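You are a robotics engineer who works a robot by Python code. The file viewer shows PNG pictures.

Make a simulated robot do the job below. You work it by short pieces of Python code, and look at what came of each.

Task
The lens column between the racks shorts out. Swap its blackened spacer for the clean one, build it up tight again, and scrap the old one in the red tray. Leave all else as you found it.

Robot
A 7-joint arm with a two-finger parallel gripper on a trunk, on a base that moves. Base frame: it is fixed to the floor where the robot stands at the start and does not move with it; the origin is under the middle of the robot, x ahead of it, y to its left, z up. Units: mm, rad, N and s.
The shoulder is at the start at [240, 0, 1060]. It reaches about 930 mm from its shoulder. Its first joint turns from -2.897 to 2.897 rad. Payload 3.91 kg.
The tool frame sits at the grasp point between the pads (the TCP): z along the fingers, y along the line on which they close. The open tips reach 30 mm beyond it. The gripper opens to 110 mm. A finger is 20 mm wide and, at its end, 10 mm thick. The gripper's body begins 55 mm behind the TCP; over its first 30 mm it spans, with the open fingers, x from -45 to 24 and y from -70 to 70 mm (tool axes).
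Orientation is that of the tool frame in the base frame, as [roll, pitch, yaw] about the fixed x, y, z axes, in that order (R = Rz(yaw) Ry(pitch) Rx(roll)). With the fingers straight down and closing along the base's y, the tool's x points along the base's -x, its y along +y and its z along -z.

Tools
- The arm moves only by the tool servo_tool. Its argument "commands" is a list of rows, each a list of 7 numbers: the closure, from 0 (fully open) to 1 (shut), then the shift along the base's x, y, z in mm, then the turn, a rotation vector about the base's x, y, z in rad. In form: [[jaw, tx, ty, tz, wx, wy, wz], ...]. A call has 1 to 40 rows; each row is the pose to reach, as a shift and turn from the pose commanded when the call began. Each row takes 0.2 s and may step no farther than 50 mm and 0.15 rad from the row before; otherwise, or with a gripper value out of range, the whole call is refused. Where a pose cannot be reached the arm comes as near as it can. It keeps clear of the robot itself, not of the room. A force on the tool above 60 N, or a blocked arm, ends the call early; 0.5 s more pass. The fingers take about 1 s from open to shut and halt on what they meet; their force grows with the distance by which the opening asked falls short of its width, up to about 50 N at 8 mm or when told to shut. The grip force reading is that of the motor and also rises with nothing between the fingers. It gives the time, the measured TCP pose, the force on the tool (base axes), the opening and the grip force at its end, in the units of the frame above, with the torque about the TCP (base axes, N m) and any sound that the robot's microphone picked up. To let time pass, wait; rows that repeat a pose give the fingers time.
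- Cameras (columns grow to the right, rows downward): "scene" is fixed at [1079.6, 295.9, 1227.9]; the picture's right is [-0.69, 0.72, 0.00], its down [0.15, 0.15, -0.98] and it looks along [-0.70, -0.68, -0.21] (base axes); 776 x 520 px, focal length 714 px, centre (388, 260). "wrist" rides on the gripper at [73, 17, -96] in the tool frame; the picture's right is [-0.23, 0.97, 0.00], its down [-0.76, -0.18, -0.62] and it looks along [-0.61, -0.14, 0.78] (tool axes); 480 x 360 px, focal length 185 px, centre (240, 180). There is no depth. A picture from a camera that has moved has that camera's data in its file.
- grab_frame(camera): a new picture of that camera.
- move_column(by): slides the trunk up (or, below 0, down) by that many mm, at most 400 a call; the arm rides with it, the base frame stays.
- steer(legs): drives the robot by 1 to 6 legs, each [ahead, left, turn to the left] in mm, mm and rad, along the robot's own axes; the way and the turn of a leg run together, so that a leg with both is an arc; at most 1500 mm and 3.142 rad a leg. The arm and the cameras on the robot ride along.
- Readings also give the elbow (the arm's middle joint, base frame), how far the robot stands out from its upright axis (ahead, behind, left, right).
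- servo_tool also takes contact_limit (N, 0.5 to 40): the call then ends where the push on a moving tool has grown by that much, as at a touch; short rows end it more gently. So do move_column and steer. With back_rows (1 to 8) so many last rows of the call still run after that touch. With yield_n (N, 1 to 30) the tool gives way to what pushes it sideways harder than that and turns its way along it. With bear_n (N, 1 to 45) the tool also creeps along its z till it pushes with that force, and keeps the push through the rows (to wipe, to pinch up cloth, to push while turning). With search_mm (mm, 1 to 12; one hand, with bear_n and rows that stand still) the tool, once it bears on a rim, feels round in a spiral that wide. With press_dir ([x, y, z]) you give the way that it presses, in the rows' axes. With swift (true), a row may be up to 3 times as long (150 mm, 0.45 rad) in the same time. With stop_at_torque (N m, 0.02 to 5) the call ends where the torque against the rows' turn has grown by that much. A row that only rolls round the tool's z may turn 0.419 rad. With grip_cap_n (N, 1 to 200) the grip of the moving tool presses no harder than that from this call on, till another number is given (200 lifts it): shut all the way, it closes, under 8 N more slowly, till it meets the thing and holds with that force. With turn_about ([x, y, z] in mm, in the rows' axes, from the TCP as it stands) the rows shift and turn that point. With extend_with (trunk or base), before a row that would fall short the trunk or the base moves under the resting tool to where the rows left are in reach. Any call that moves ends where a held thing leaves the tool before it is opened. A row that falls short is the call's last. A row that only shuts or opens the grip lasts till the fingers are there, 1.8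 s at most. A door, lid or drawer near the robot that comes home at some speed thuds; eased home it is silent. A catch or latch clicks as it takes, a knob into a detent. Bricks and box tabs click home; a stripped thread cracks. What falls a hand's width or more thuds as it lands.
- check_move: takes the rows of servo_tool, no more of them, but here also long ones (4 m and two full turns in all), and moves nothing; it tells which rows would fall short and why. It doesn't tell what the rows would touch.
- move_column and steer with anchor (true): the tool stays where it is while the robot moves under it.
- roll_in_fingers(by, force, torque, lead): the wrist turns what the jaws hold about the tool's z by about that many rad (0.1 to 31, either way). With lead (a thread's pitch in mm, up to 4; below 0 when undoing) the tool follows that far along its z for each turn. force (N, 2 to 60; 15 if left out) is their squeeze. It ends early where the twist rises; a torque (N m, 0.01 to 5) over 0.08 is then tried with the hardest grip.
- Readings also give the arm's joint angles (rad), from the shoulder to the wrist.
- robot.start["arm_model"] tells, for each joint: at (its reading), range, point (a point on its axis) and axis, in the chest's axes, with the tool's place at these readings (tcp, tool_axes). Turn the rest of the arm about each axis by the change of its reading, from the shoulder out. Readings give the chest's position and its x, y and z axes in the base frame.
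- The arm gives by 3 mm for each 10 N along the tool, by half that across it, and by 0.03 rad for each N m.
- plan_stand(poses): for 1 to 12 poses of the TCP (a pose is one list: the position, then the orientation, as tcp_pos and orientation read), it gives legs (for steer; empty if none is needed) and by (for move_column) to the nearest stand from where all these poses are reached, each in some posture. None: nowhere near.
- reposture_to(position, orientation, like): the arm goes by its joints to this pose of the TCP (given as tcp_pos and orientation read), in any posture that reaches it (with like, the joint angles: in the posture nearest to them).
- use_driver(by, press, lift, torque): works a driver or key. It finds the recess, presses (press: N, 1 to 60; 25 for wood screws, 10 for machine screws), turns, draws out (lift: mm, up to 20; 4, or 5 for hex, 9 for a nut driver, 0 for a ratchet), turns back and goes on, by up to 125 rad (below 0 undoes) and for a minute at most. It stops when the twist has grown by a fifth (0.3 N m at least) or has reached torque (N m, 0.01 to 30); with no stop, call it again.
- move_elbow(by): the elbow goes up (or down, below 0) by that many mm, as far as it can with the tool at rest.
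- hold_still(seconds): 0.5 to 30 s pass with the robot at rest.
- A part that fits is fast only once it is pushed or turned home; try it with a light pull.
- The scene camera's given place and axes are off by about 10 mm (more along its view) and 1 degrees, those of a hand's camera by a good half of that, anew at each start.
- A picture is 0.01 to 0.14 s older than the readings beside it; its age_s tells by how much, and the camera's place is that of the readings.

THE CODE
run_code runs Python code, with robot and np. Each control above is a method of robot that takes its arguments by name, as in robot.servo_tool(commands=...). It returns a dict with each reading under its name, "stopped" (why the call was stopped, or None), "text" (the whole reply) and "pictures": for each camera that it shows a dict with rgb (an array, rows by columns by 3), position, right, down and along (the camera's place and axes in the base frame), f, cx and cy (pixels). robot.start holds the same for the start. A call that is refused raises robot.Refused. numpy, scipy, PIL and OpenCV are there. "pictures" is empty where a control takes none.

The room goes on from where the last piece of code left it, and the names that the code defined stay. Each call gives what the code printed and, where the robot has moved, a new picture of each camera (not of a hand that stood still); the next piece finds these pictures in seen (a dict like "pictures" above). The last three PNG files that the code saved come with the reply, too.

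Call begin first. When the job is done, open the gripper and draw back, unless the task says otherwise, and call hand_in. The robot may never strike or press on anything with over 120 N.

Request:
begin()

```text
The code runs in /workdir/runs/start0.
clock: 0.0
tcp_pos: [478.0, -57.4, 1187.7]
orientation: [3.14, 0.003, 3.14]
contact_force: [-0.4, 0.4, -0.4]
ft_torque: [-0.01, -0.02, -0.01]
opening: 110.0
gripper_force: 0.0
joint angles: [1.443, 1.944, -0.686, 2.117, -0.712, 2.011, -2.086]
elbow: [305.9, -317.6, 1217.4]
trunk travel left (down, up): [-575.0, 107.0]
robot x, y, heading: [1.7, -0.9, 0.004]
stands out: [528.0, 340.0, 340.0, 391.0]
chest position: [139.6, 0.2, 1060.4]
chest axes: [[1.0, 0.0, 0.0], [0.0, 1.0, 0.0], [0.0, 0.0, 1.0]]
at 0 s; pictures: scene, wrist
```

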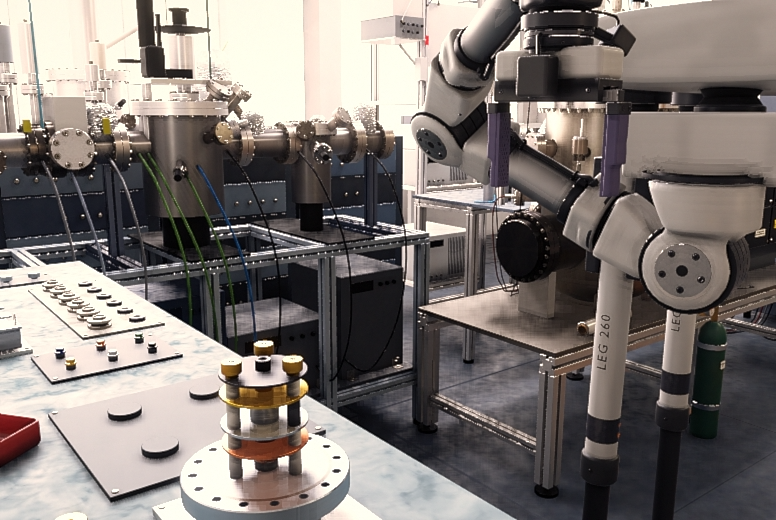

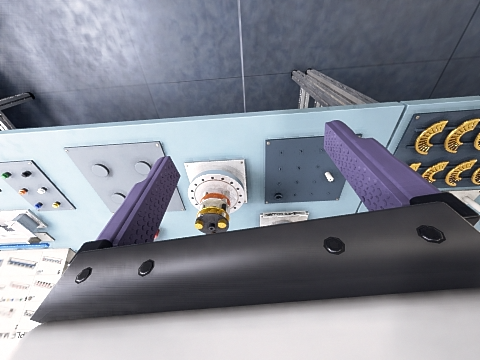

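```python
from PIL import Image
import json
for k,v in robot.start.items():
    if k!='pictures': print(k, v)
for c,p in robot.start['pictures'].items():
    print(c,{k:v for k,v in p.items() if k!='rgb'})
def up(img,box=None,s=3,name='a.png'):
    im=Image.fromarray(img)
    if box: im=im.crop(box)
    im=im.resize((int(im.width*s),int(im.height*s)),Image.LANCZOS); im.save(name)
up(robot.start['pictures']['scene']['rgb'],(0,250,400,520),3,'a.png')
up(robot.start['pictures']['wrist']['rgb'],None,3,'b.png')
```

```text
stopped None
text clock: 0.0
tcp_pos: [478.0, -57.4, 1187.7]
orientation: [3.14, 0.003, 3.14]
contact_force: [-0.4, 0.4, -0.4]
ft_torque: [-0.01, -0.02, -0.01]
opening: 110.0
gripper_force: 0.0
joint angles: [1.443, 1.944, -0.686, 2.117, -0.712, 2.011, -2.086]
elbow: [305.9, -317.6, 1217.4]
trunk travel left (down, up): [-575.0, 107.0]
robot x, y, heading: [1.7, -0.9, 0.004]
stands out: [528.0, 340.0, 340.0, 391.0]
chest position: [139.6, 0.2, 1060.4]
chest axes: [[1.0, 0.0, 0.0], [0.0, 1.0, 0.0], [0.0, 0.0, 1.0]]
clock 0.0
tcp_pos [478.0, -57.4, 1187.7]
orientation [3.14, 0.003, 3.14]
contact_force [-0.4, 0.4, -0.4]
ft_torque [-0.01, -0.02, -0.01]
opening 110.0
gripper_force 0.0
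joint angles [1.443, 1.944, -0.686, 2.117, -0.712, 2.011, -2.086]
elbow [305.9, -317.6, 1217.4]
trunk travel left (down, up) [-575.0, 107.0]
robot x, y, heading [1.7, -0.9, 0.004]
stands out [528.0, 340.0, 340.0, 391.0]
chest position [139.6, 0.2, 1060.4]
chest axes [[1.0, 0.0, 0.0], [0.0, 1.0, 0.0], [0.0, 0.0, 1.0]]
arm_model {'at': [1.44339, 1.94499, -0.68644, 2.11708, -0.71122, 2.00992, -2.08549], 'range': [[-2.86234, 2.86234], [-1.15192, 2.16421], [-2.56563, 2.56563], [0.03491, 2.56563], [-2.86234, 2.86234], [-2.00713, 2.00713], [-3.00197, 3.00197]], 'point': [[100.0, 0.0, 100.0], [100.0, 0.0, 0.0], [112.8, -99.7, 39.5], [163.5, -319.6, 157.0], [229.2, -250.1, 230.2], [338.1, -57.1, 334.3], [338.2, -57.2, 264.3]], 'axis': [[0.0, 0.0, -1.0], [-0.9919, -0.1271, 0.0], [0.1183, -0.9232, 0.3655], [-0.7967, 0.1315, 0.59], [0.445, 0.7881, 0.4252], [-0.8705, 0.4921, -0.0012], [0.001, -0.0006, -1.0]], 'slides': [False, False, False, False, False, False, False], 'tcp': [338.3, -57.2, 129.3], 'tool_axes': [[-1.0, -0.0001, -0.001], [-0.0001, 1.0, -0.0006], [0.001, -0.0006, -1.0]]}
scene {'position': array([1079.6,  295.9, 1227.9]), 'right': array([-0.6931,  0.7208,  0.    ]), 'down': array([ 0.1519,  0.146 , -0.9776]), 'along': array([-0.7046, -0.6776, -0.2107]), 'f': 714.3, 'cx': 388.0, 'cy': 260.0, 'age_s': 0.087}
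wrist {'position': array([ 406.5,  -40.9, 1283.8]), 'right': array([ 2.271e-01,  9.739e-01, -7.000e-04]), 'down': array([ 0.7613, -0.1772,  0.6238]), 'along': array([ 0.6073, -0.1422, -0.7817]), 'f': 185.2, 'cx': 240.0, 'cy': 180.0, 'age_s': 0.02}
at 0 s; pictures: a.png, b.png
```

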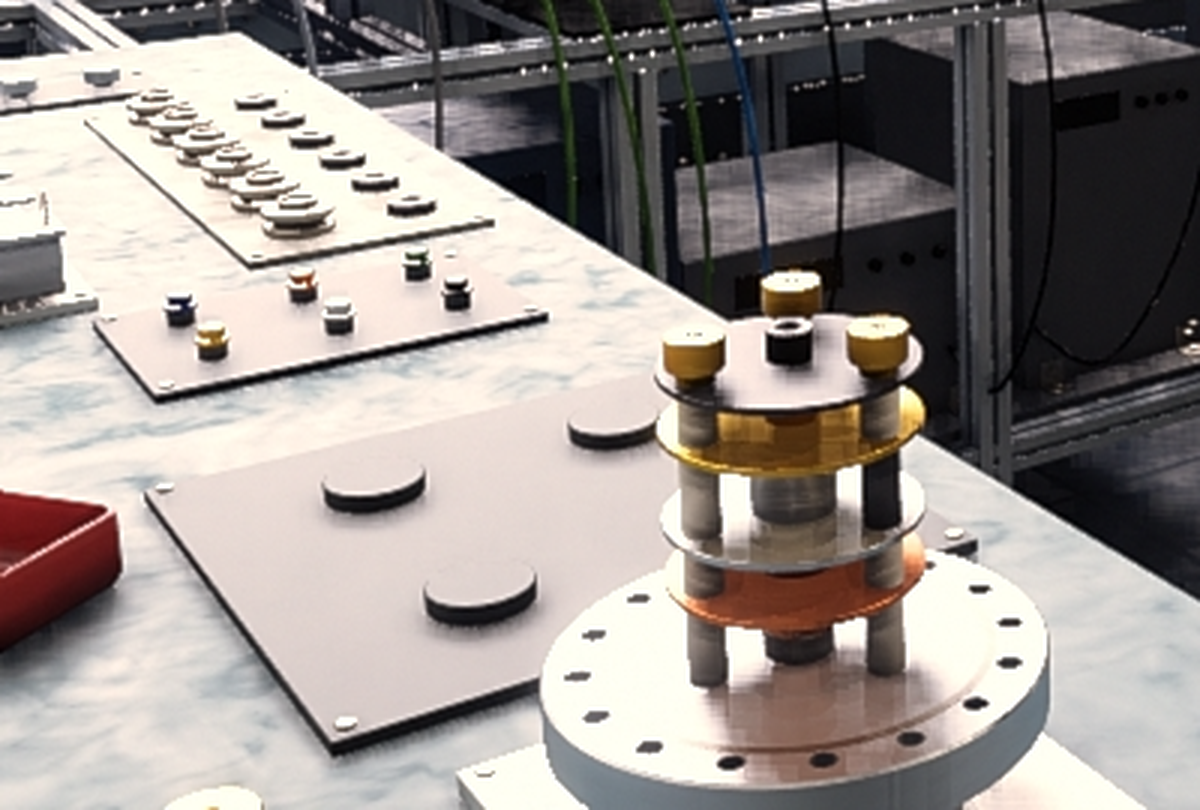

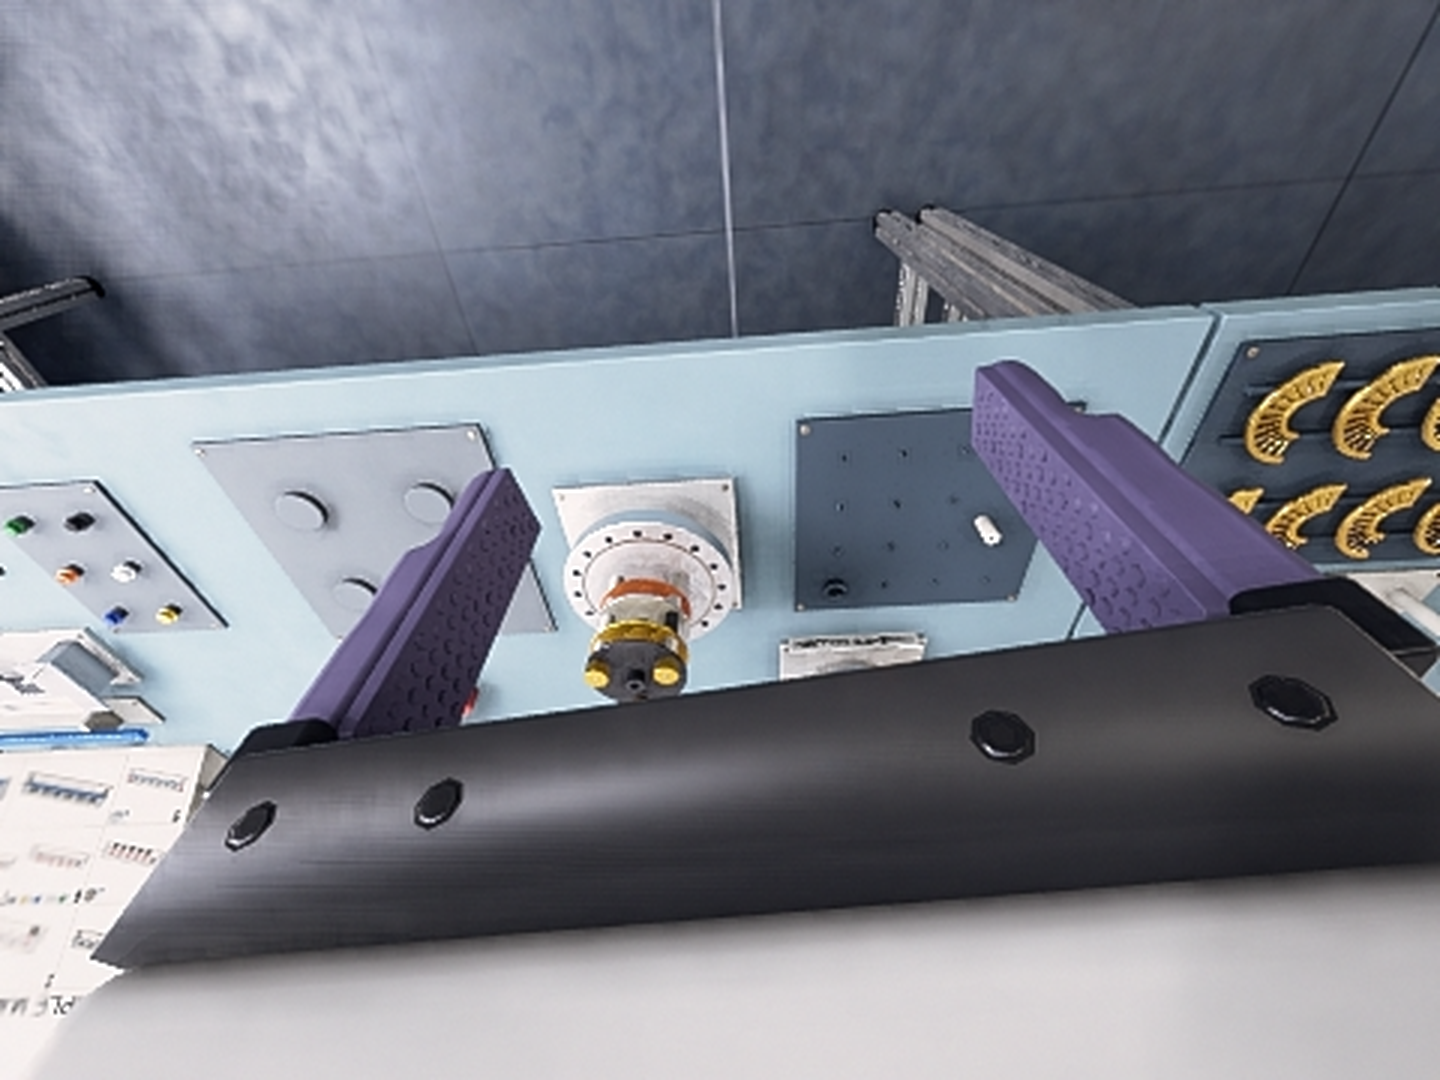

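```python
from scipy.spatial.transform import Rotation as Rot
import cv2
def ray(p,u,v):
    d=np.array(p['along'])+np.array(p['right'])*(u-p['cx'])/p['f']+np.array(p['down'])*(v-p['cy'])/p['f']
    return np.array(p['position'],float), d/np.linalg.norm(d)
def tri(obs):
    A=np.zeros((3,3));b=np.zeros(3)
    for p,u,v in obs:
        o,d=ray(p,u,v);M=np.eye(3)-np.outer(d,d);A+=M;b+=M@o
    x=np.linalg.solve(A,b)
    res=[np.linalg.norm(np.cross(x-ray(*ob)[0],ray(*ob)[1])) for ob in obs]
    return x.round(1),np.round(res,1)
def onz(p,u,v,z):
    o,d=ray(p,u,v);return (o+d*(z-o[2])/d[2]).round(1)
def proj(p,X):
    q=np.array(X,float)-p['position'];w=q@p['along']
    return np.array([p['cx']+p['f']*(q@p['right'])/w,p['cy']+p['f']*(q@p['down'])/w])
S0=robot.start['pictures']['scene'];W0=robot.start['pictures']['wrist']
print('top',tri([(S0,263,358.5),(W0,212,228)]))
print('nut',tri([(S0,292.5,359),(W0,222,225)]))
print('nut',tri([(S0,263.5,343.5),(W0,199,225.5)]))
print('ped',tri([(S0,160,445),(W0,118,198)]))
print('ped',tri([(S0,205,389),(W0,100,170)]))
print('corner',tri([(S0,115,491),(W0,183,207)]))
print('corner',tri([(S0,318,428),(W0,157.5,145)]))
```

```text
top (array([ 736.1, -183.9, 1017.4]), array([1.1, 1.1]))
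nut (array([ 726. , -156.4, 1021.3]), array([1.2, 1.2]))
nut (array([ 717.3, -208.2, 1020.4]), array([0.9, 0.9]))
ped (array([ 700.9, -478.8,  849.1]), array([31.5, 31.5]))
ped (array([ 610.1, -489.2,  863.8]), array([0.4, 0.4]))
corner (array([ 807.5, -331.1,  860.1]), array([3., 3.]))
corner (array([ 578.2, -298.1,  859.8]), array([1.4, 1.4]))
at 0 s; pictures: none, as the robot has not moved
```

```python
LAST={'r':robot.start}
def Rof(r): return Rot.from_euler('xyz',r['orientation'])
def Rdown(yaw=0.0):
    return Rot.from_euler('z',yaw)*Rot.from_matrix(np.diag([-1.,1,-1]))
JAW=[0.0]
def jaw_of(w): return float(np.clip(1-w/110,0,1))
def brief(r):
    R=Rof(r); e=(R*Rdown().inv()).as_rotvec()
    print('t%.1f'%r['clock'],'tcp',r['tcp_pos'],'rot',e.round(3),'F',r['contact_force'],'T',r['ft_torque'],'open',r['opening'],'gf',r['gripper_force'],'stop',r['stopped'])
def keep(r,q=False):
    LAST['r']=r
    if not q: brief(r)
    return r
def rows_to(pos,R=None,jaw=None,step=40,astep=0.12):
    r=LAST['r'];p0=np.array(r['tcp_pos']);R0=Rof(r)
    d=np.array(pos,float)-p0
    w=np.zeros(3) if R is None else (R*R0.inv()).as_rotvec()
    n=int(max(1,np.ceil(np.linalg.norm(d)/step),np.ceil(np.linalg.norm(w)/astep)))
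    j=JAW[0] if jaw is None else jaw
    return [[j,*(d*i/n),*(w*i/n)] for i in range(1,n+1)]
def goto(pos,R=None,jaw=None,step=40,astep=0.12,q=False,**kw):
    rows=rows_to(pos,R,jaw,step,astep)
    if jaw is not None: JAW[0]=jaw
    assert len(rows)<=40,len(rows)
    r=robot.servo_tool(commands=[[float(x) for x in a] for a in rows],**kw)
    return keep(r,q)
print(robot.check_move(commands=rows_to([720,-184,1230],Rdown()))['text'])
r=goto([720,-184,1230],Rdown())
print(r['text'])
W1=r['pictures']['wrist']; up(W1['rgb'],None,3,'a.png')
```

```text
would fall short: row 2, 3, 4, 5, 6, 7 (row 2: the arm would meet the robot's body; short by 34.0 mm and 0.0 rad; another posture of the arm reaches the last pose; with extend_with the robot looks for a place from which the rows are in reach)
t0.8 tcp [520.7, -77.5, 1196.4] rot [ 0.002 -0.001 -0.002] F [-0.7, 0.3, -0.2] T [-0.01, 0.03, 0.01] open 110.0 gf 0.1 stop None
clock: 0.8
tcp_pos: [520.7, -77.5, 1196.4]
orientation: [3.14, 0.001, 3.14]
contact_force: [-0.7, 0.3, -0.2]
ft_torque: [-0.01, 0.03, 0.01]
opening: 110.0
gripper_force: 0.1
joint angles: [1.428, 1.977, -0.784, 2.0, -0.799, 2.012, -2.218]
elbow: [308.6, -312.4, 1226.6]
out of reach, approached as far as the arm can: row 2 (row 2: the arm would meet the robot's body; short by 32.0 mm and 0.0 rad)
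joints allow a turn about the tool's z of: [0.0, -0.698]
trunk travel left (down, up): [-575.0, 107.0]
robot x, y, heading: [1.7, -0.9, 0.004]
stands out: [571.0, 340.0, 340.0, 387.0]
chest position: [140.0, 0.9, 1061.7]
chest axes: [[1.0, 0.0, 0.0002], [0.0, 1.0, 0.0], [-0.0002, 0.0, 1.0]]
Traceback (most recent call last):
  File "code3", line 31, in <module>
    W1=r['pictures']['wrist']; up(W1['rgb'],None,3,'a.png')
       ~~~~~~~~~~~~~^^^^^^^^^
KeyError: 'wrist'
at 1 s; pictures: scene, wrist
```

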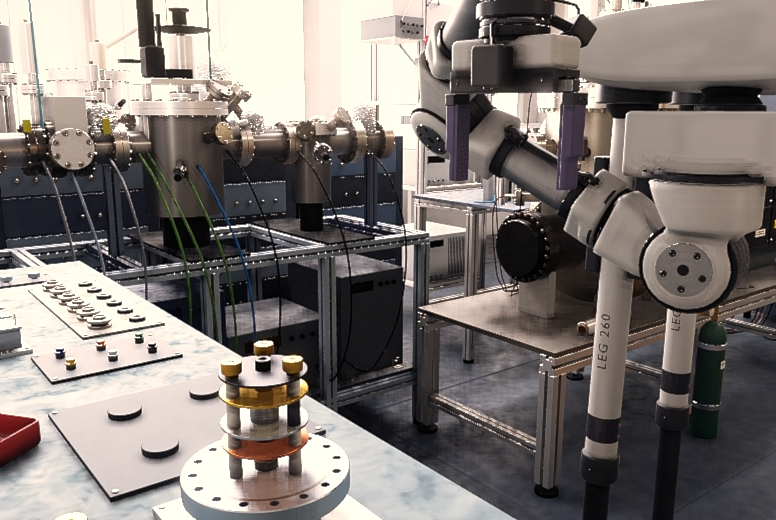

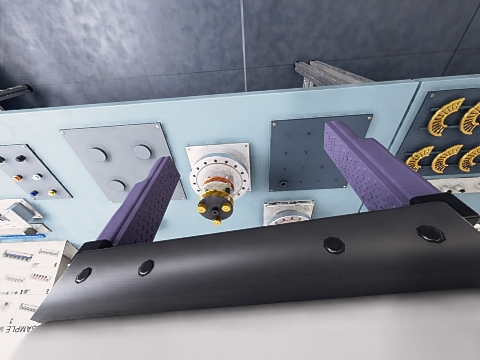

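```python
AM=robot.start['arm_model']
def fk(q,chest=None,full=False):
    T=np.eye(4);pts=[]
    for i in range(7):
        a=np.array(AM['axis'][i]);a=a/np.linalg.norm(a);p=np.array(AM['point'][i])
        pts.append(T[:3,:3]@p+T[:3,3])
        Ri=Rot.from_rotvec(a*(q[i]-AM['at'][i])).as_matrix()
        Ti=np.eye(4);Ti[:3,:3]=Ri;Ti[:3,3]=p-Ri@p
        T=T@Ti
    c=np.array(LAST['r']['chest position'] if chest is None else chest)
    pos=T[:3,:3]@np.array(AM['tcp'])+T[:3,3]+c
    R=T[:3,:3]@np.array(AM['tool_axes']).T
    if full: return pos,R,np.array(pts)+c
    return pos,R
print(fk(LAST['r']['joint angles']))
for P in ([720,-184,1230],[736,-184,1100],[736,-184,1000],[650,-450,900],[650,100,900],[850,-400,950]):
    print(P, robot.check_move(commands=[[0,*(np.array(P)-LAST['r']['tcp_pos']).tolist(),0,0,0]])['text'])
print(robot.plan_stand(poses=[[*P,3.1416,0,3.1416] for P in ([720,-184,1230],[736,-184,1100],[736,-184,1000],[650,-450,900],[650,100,900],[850,-400,950])])['text'])
```

```text
(array([ 520.16217657,  -76.83543307, 1197.83951325]), array([[-9.99999862e-01, -8.09211253e-04, -7.95545731e-04],
       [-8.08903811e-04,  9.99999790e-01,  3.67093366e-04],
       [ 7.95188443e-04,  3.67836945e-04, -1.00000030e+00]]))
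[720, -184, 1230] would fall short: row 1 (row 1: the arm would meet the robot's body; short by 228.0 mm and 0.0 rad; another posture of the arm reaches the last pose; with extend_with the robot looks for a place from which the rows are in reach)
[736, -184, 1100] every row is in reach
[736, -184, 1000] every row is in reach
[650, -450, 900] would fall short: row 1 (row 1: joint 7 at its end (1 is at the shoulder); short by 131.0 mm and 0.0 rad; another posture of the arm reaches the last pose; with extend_with the robot looks for a place from which the rows are in reach)
[650, 100, 900] every row is in reach
[850, -400, 950] would fall short: row 1 (row 1: joint 7 at its end (1 is at the shoulder); short by 153.0 mm and 0.0 rad; no clear posture reaches the last pose from here; it does with the base 100.0 mm ahead and 0.0 to the left; it does with the tool turned by [0.0, -0.524, 0.0] rad about the base axes; with extend_with the robot looks for a place from which the rows are in reach)
legs: [[150.0, -75.0, 0.0]]
by: 0.0
at 1 s; pictures: scene, wrist
```

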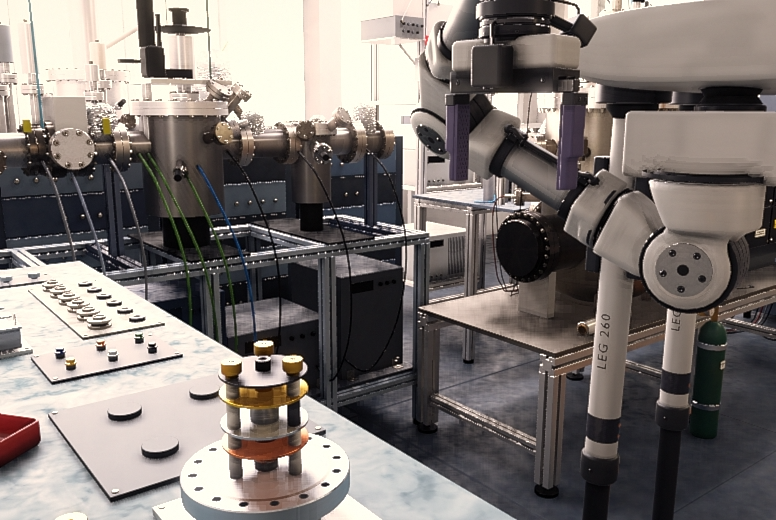

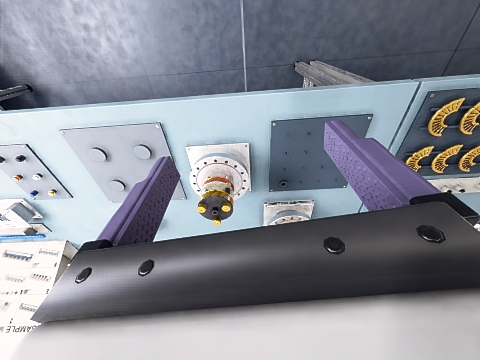

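```python
W1=seen['wrist']
for uv in [(20,110),(240,91),(400,81)]: print('edge',onz(W1,*uv,855))
for n,uv in dict(p1=(97,154),p2=(142,151),p3=(117,185),r1=(272,121),r2=(373,114),r3=(269,191),r4=(347,188),ring=(283,184)).items(): print(n,onz(W1,*uv,860))
print('white',onz(W0,330,177,875))
print('tray',onz(S0,38,420,890),onz(S0,38,442,855),onz(S0,0,412,890))
from scipy.optimize import least_squares
RNG=np.array(AM['range'])
def ik(P,R,q0,chest=None,w=0.3):
    Rm=R.as_matrix()
    def f(q):
        p,Rq=fk(q,chest)
        return np.r_[(p-P),300*Rot.from_matrix(Rq@Rm.T).as_rotvec(),w*(q-q0)]
    s=least_squares(f,np.clip(q0,RNG[:,0]+1e-3,RNG[:,1]-1e-3),bounds=(RNG[:,0],RNG[:,1]))
    return s.x,np.linalg.norm(s.fun[:6])
q0=np.array(LAST['r']['joint angles'])
for chest in ([140,0,1160],[240,-100,1160],[240,-170,1160]):
  print(chest)
  for P in ([720,-184,1200],[736,-184,1020],[610,-490,890],[700,-430,890],[650,100,890],[850,-480,930]):
    q,e=ik(np.array(P),Rdown(),q0,chest); print(P,q.round(2),round(e,1),fk(q,chest,True)[2][3].round())
```

```text
edge [ 471.  -592.5  855. ]
edge [546.4 -85.6 855. ]
edge [603.7 249.2 855. ]
p1 [ 611.1 -494.8  860. ]
p2 [ 630.1 -372.   860. ]
p3 [ 719.  -510.8  860. ]
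r1 [626.8 -25.9 860. ]
r2 [663.2 205.  860. ]
r3 [848.1 -62.1 860. ]
r4 [890.1 174.6 860. ]
ring [829.3 -16.9 860. ]
white [770.5 131.4 875. ]
tray [ 819.3 -489.   890. ] [ 815.  -509.9  855. ] [ 840.9 -541.8  890. ]
[140, 0, 1160]
[720, -184, 1200] [ 1.17  1.86 -1.23  1.52 -1.28  1.91 -2.69] 0.0 [ 404. -301. 1274.]
[736, -184, 1020] [ 1.2   1.64 -1.46  1.68 -1.49  1.67 -2.65] 0.0 [ 404. -321. 1187.]
[610, -490, 890] [ 1.59  1.73 -1.92  1.57 -1.57  1.2  -3.  ] 77.7 [ 266. -358. 1204.]
[700, -430, 890] [ 1.4   1.63 -1.82  1.42 -1.57  1.32 -3.  ] 53.5 [ 336. -349. 1173.]
[650, 100, 890] [ 0.81  1.44 -1.67  2.07 -1.74  1.55 -1.87] 0.0 [ 511. -234. 1109.]
[850, -480, 930] [ 1.09  1.64 -1.8   1.   -1.57  1.29 -3.  ] 118.7 [ 437. -303. 1177.]
[240, -100, 1160]
[720, -184, 1200] [ 1.27  1.87 -1.09  1.96 -1.09  1.87 -2.3 ] 0.0 [ 470. -415. 1282.]
[736, -184, 1020] [ 1.28  1.64 -1.42  2.13 -1.44  1.66 -2.28] 0.0 [ 477. -434. 1188.]
[610, -490, 890] [ 1.85  1.75 -1.88  1.96 -1.57  1.23 -3.  ] 27.6 [ 273. -451. 1213.]
[700, -430, 890] [ 1.66  1.51 -1.69  1.84 -1.66  1.48 -2.96] 0.0 [ 342. -461. 1133.]
[650, 100, 890] [ 0.57  1.39 -1.68  2.25 -1.78  1.6  -1.46] 0.0 [ 656. -262. 1091.]
[850, -480, 930] [ 1.28  1.6  -1.68  1.34 -1.57  1.46 -3.  ] 36.0 [ 478. -434. 1167.]
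[240, -170, 1160]
[720, -184, 1200] [ 1.14  1.94 -1.11  1.99 -1.04  1.81 -2.15] 0.0 [ 506. -457. 1303.]
[736, -184, 1020] [ 1.12  1.65 -1.43  2.16 -1.42  1.64 -2.09] 0.0 [ 527. -478. 1195.]
[610, -490, 890] [ 1.91  1.53 -1.73  2.09 -1.68  1.45 -2.96] 0.0 [ 253. -520. 1141.]
[700, -430, 890] [ 1.63  1.51 -1.7   2.   -1.68  1.48 -2.76] 0.0 [ 355. -530. 1132.]
[650, 100, 890] [ 0.36  1.39 -1.65  2.11 -1.77  1.6  -1.38] 0.0 [ 684. -260. 1093.]
[850, -480, 930] [ 1.24  1.53 -1.59  1.39 -1.61  1.54 -2.99] 0.0 [ 489. -499. 1146.]
at 1 s; pictures: none, as the robot has not moved
```

```python
print(onz(S0,545,495,0),onz(S0,705,435,0),onz(S0,425,430,0))
r=keep(robot.move_column(by=95))
r=keep(robot.steer(legs=[[80,-130,0]]));print(r['text'])
print(robot.check_move(commands=rows_to([700,-184,1200],Rdown()))['text'])
```

```text
[-781.8 -790.9    0. ] [-1579.6  -582.2     0. ] [ -871.1 -1381.1     0. ]
t2.6 tcp [520.4, -78.2, 1290.7] rot [ 0.002 -0.001 -0.002] F [0.0, -0.1, -1.0] T [-0.02, -0.02, -0.01] open 110.0 gf 0.1 stop None
t4.6 tcp [600.7, -210.8, 1292.2] rot [-0.002  0.    -0.003] F [0.4, 0.2, -0.4] T [-0.02, 0.0, -0.02] open 110.0 gf 0.1 stop None
clock: 4.6
tcp_pos: [600.7, -210.8, 1292.2]
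orientation: [-3.14, 0.0, 3.139]
contact_force: [0.4, 0.2, -0.4]
ft_torque: [-0.02, 0.0, -0.02]
opening: 110.0
gripper_force: 0.1
joint angles: [1.431, 1.979, -0.784, 1.998, -0.799, 2.011, -2.222]
elbow: [390.3, -445.2, 1322.5]
trunk travel left (down, up): [-670.0, 13.0]
robot x, y, heading: [83.3, -131.9, -0.003]
stands out: [571.0, 340.0, 340.0, 388.0]
chest position: [221.7, -131.0, 1154.6]
chest axes: [[1.0, -0.0029, -0.0002], [0.0029, 1.0, 0.0004], [0.0002, -0.0004, 1.0]]
every row is in reach
at 5 s; pictures: scene, wrist
```

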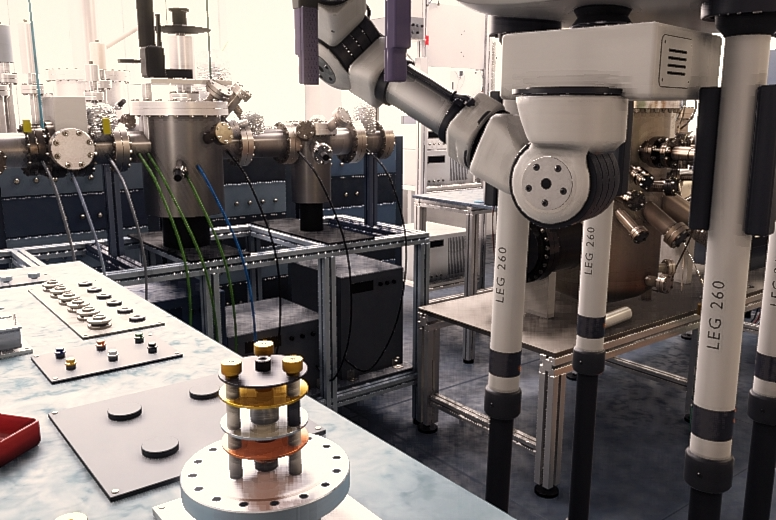

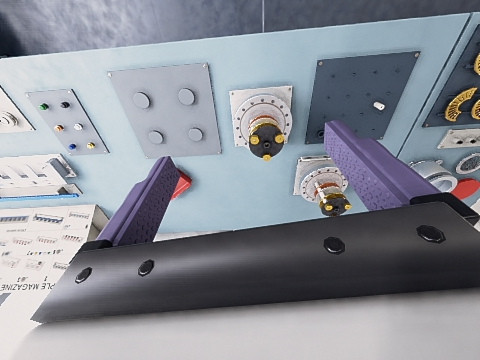

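```python
W2=seen['wrist']
def grab(c='wrist'):
    r=robot.grab_frame(camera=c)
    return r['pictures'][c]
r=goto([740,-184,1200],Rdown())
W3=grab(); up(W3['rgb'],None,3,'a.png')
print({k:v for k,v in W3.items() if k!='rgb'})
```

```text
t6.1 tcp [741.2, -185.5, 1200.8] rot [-0.003  0.    -0.003] F [-0.8, -1.3, 0.4] T [-0.01, -0.02, 0.0] open 110.0 gf 0.1 stop None
{'position': array([ 671.4, -170.2, 1296.4]), 'right': array([ 2.305e-01,  9.730e-01, -9.000e-04]), 'down': array([ 0.7621, -0.1798,  0.622 ]), 'along': array([ 0.605 , -0.1441, -0.783 ]), 'f': 185.2, 'cx': 240.0, 'cy': 180.0, 'age_s': 0.027}
at 6 s; pictures: scene, wrist, a.png
```

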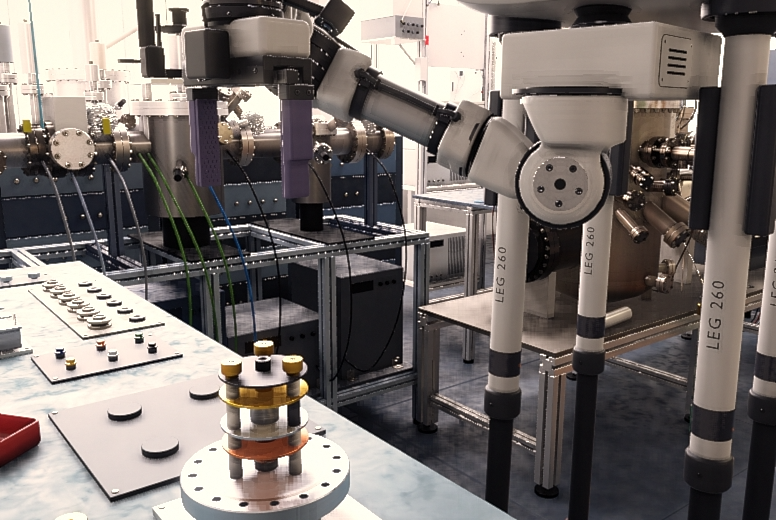

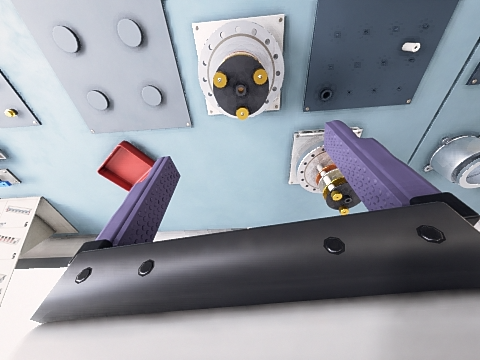

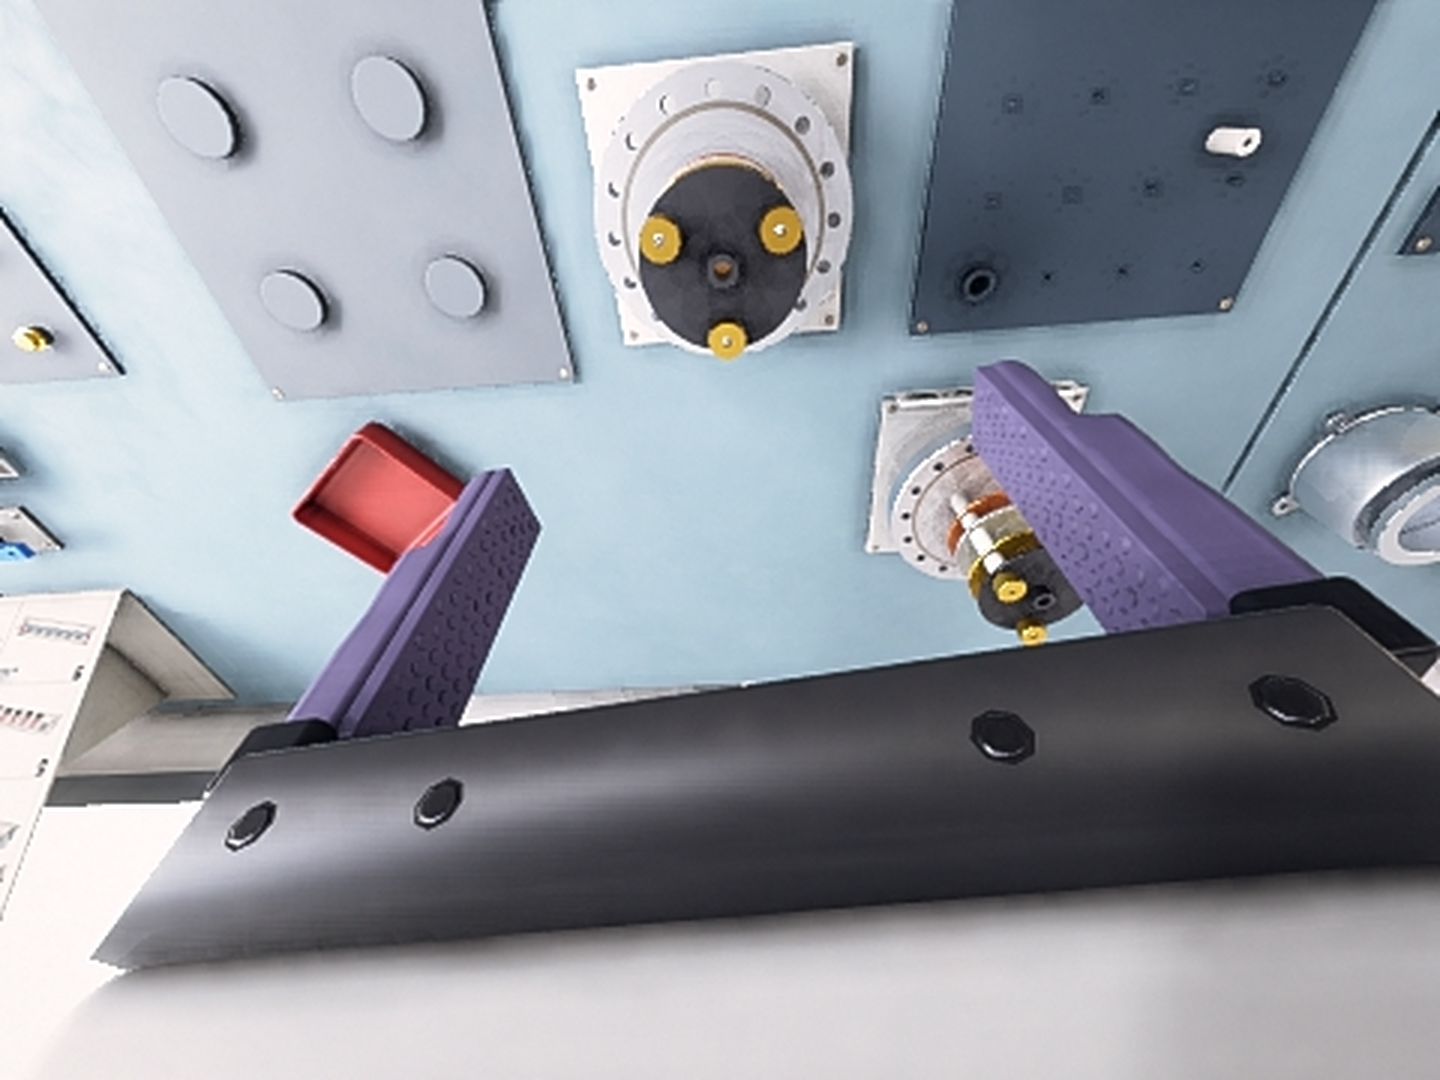

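```python
VIEWS={}
def snap(name,s=3,box=None,fn='a.png',show=True):
    r=robot.grab_frame(camera='wrist'); p=r['pictures']['wrist']
    p['tcp']=np.array(r.get('tcp_pos',LAST['r']['tcp_pos']));p['R']=Rof(r if 'orientation' in r else LAST['r'])
    VIEWS[name]=p
    if show: up(p['rgb'],box,s,fn)
    return p
print(robot.grab_frame(camera='wrist')['text'])
snap('o1',show=False)
print('col2',tri([(W2,335,206),(W3,348,200.5)]))
goto([720,60,1150],Rdown())
snap('pr0',fn='a.png')
goto([720,70,1000],Rdown())
snap('pr1',fn='b.png');
```

```text
taken
col2 (array([1016.3,   -1.5,  989.9]), array([5.8, 5.8]))
t8.0 tcp [720.3, 60.0, 1148.2] rot [-0.003  0.    -0.003] F [-0.5, -0.1, 0.3] T [0.01, 0.03, 0.01] open 110.0 gf 0.0 stop None
t9.4 tcp [719.0, 72.9, 998.9] rot [0.007 0.004 0.006] F [-0.4, 0.0, 0.0] T [0.02, 0.0, 0.0] open 110.0 gf 0.0 stop None
at 9 s; pictures: scene, wrist, a.png, b.png
```

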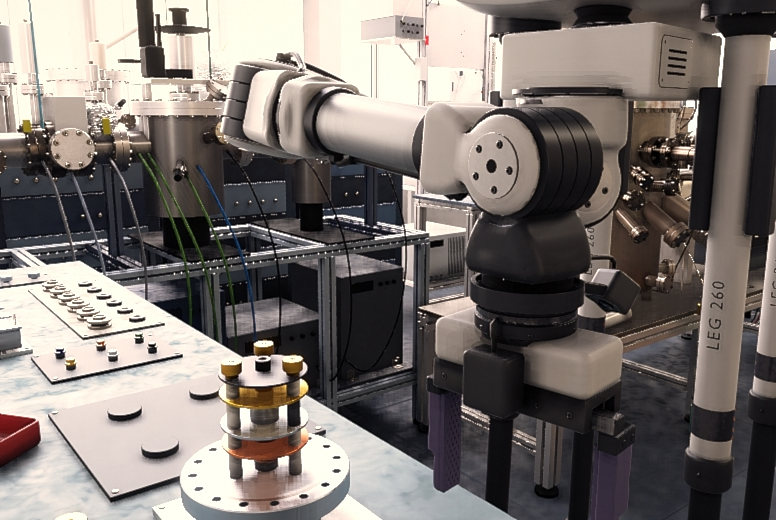

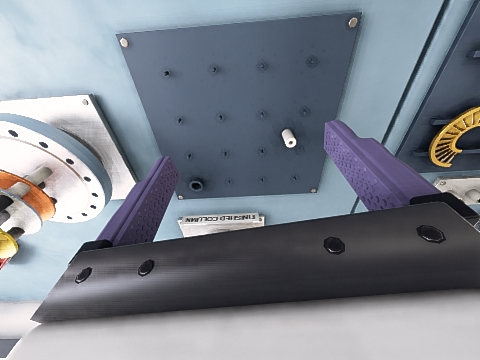

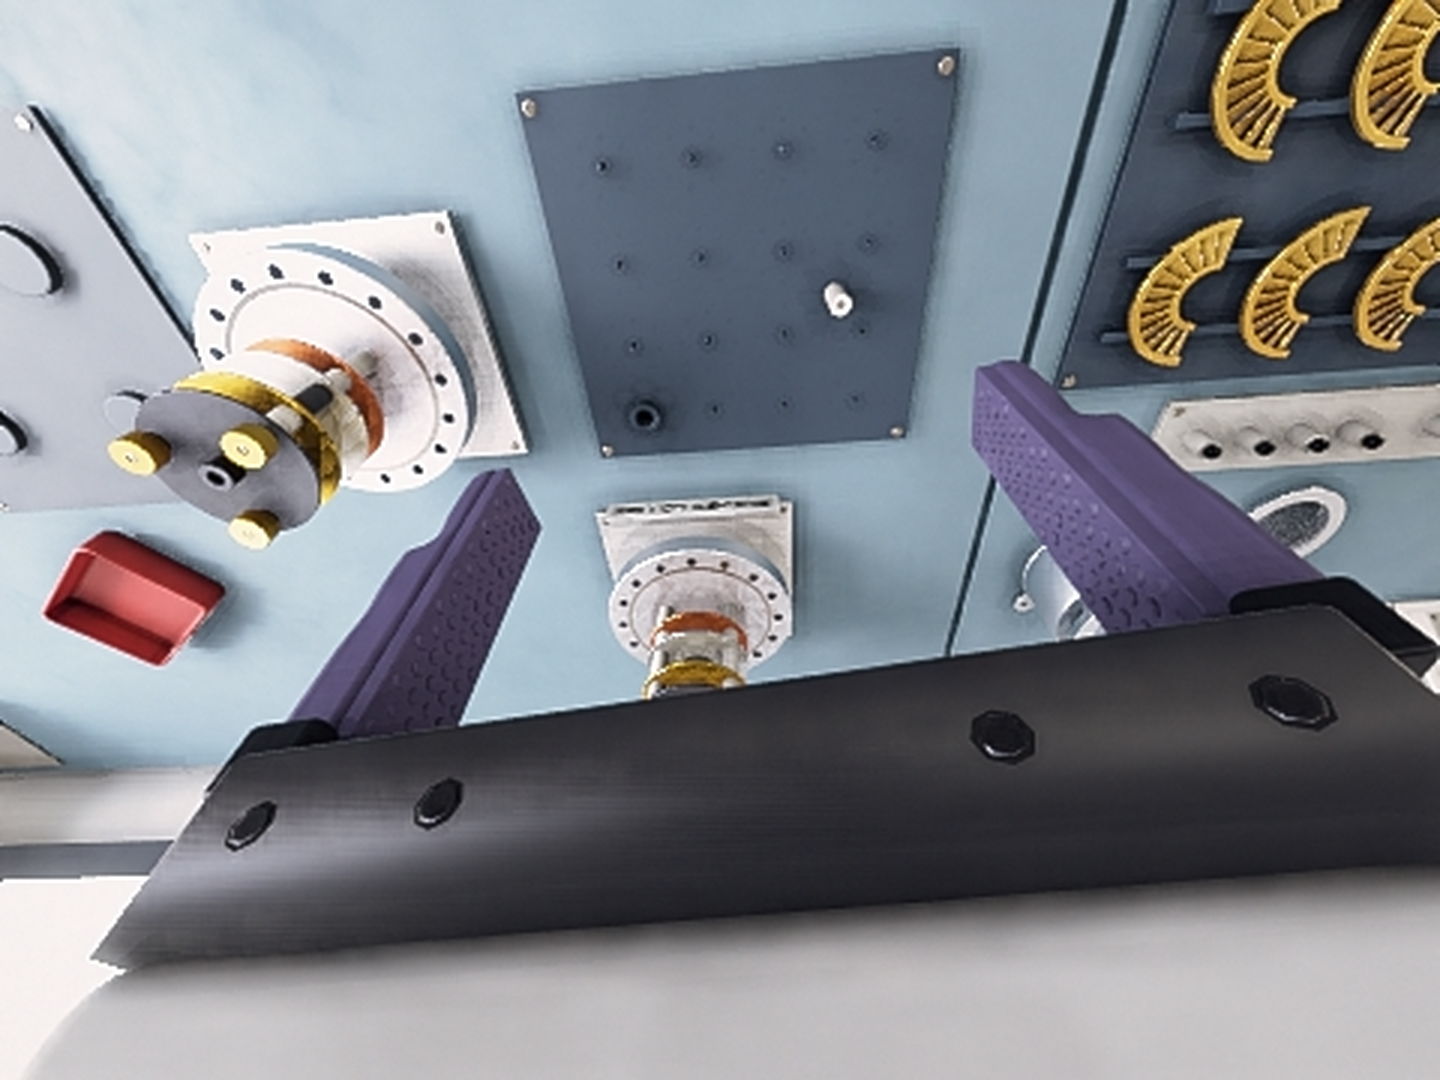

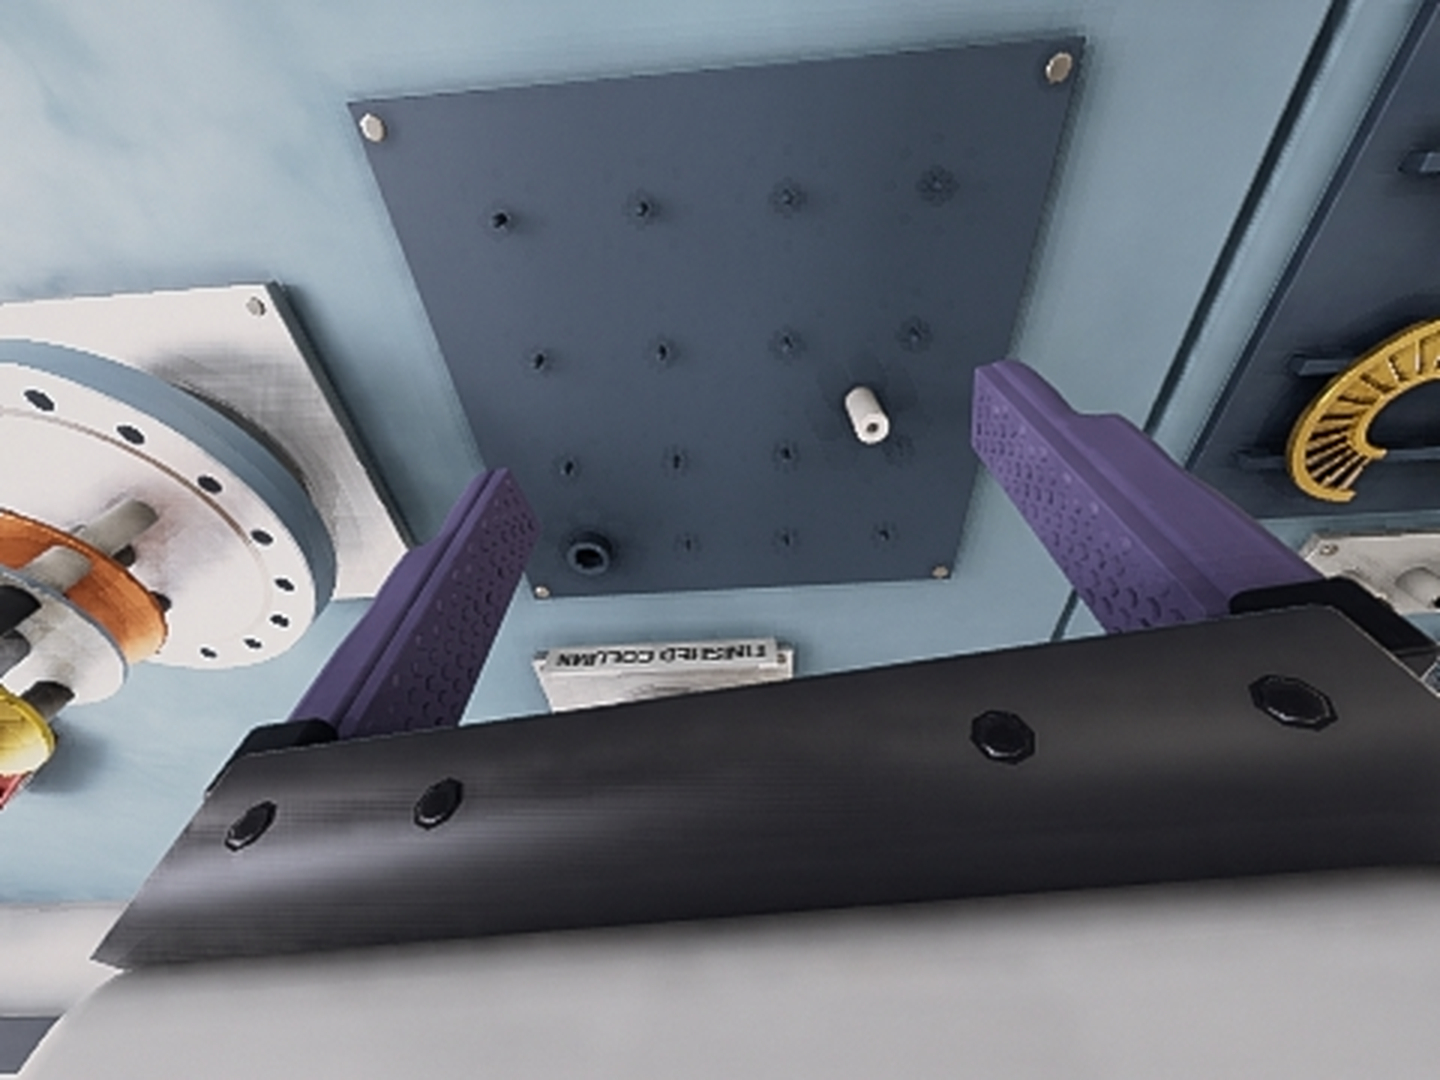

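```python
def settle(pos,R,n=2,tol=0.4,atol=0.002,q=True):
    for i in range(n):
        r=LAST['r'];e=np.array(pos)-r['tcp_pos'];w=(R*Rof(r).inv()).as_rotvec()
        if np.linalg.norm(e)<tol and np.linalg.norm(w)<atol: break
        goto(pos,R,q=True)
    if not q: brief(LAST['r'])
goto([740,60,1020],Rdown(-0.8)); snap('pr2',show=False)
goto([750,50,1000],Rdown(-1.57)); snap('pr3',fn='a.png')
goto([760,60,1020],Rdown(-2.3)); snap('pr4',show=False)
goto([770,70,1000],Rdown(-3.14)); snap('pr5',fn='b.png')
print(LAST['r']['joint angles'])
```

```text
t11.1 tcp [741.3, 58.2, 1020.9] rot [-0.001 -0.001 -0.802] F [-0.2, -0.2, 0.3] T [0.0, 0.01, 0.01] open 110.0 gf 0.1 stop None
t12.9 tcp [748.5, 51.7, 1001.0] rot [-0.003 -0.004 -1.571] F [0.1, -1.0, 0.0] T [-0.04, -0.01, 0.01] open 110.0 gf 0.0 stop None
t14.7 tcp [760.1, 59.4, 1019.8] rot [ 0.003  0.    -2.297] F [0.5, -0.3, 0.0] T [0.03, 0.0, 0.0] open 110.0 gf 0.1 stop None
t16.7 tcp [770.8, 71.8, 999.3] rot [ 5.000e-03 -1.000e-03  3.142e+00] F [-0.5, 0.4, 0.8] T [0.01, 0.01, 0.0] open 110.0 gf 0.1 stop None
[0.485, 1.901, -1.7, 1.826, -1.274, 1.37, 1.285]
at 17 s; pictures: scene, wrist, a.png, b.png
```

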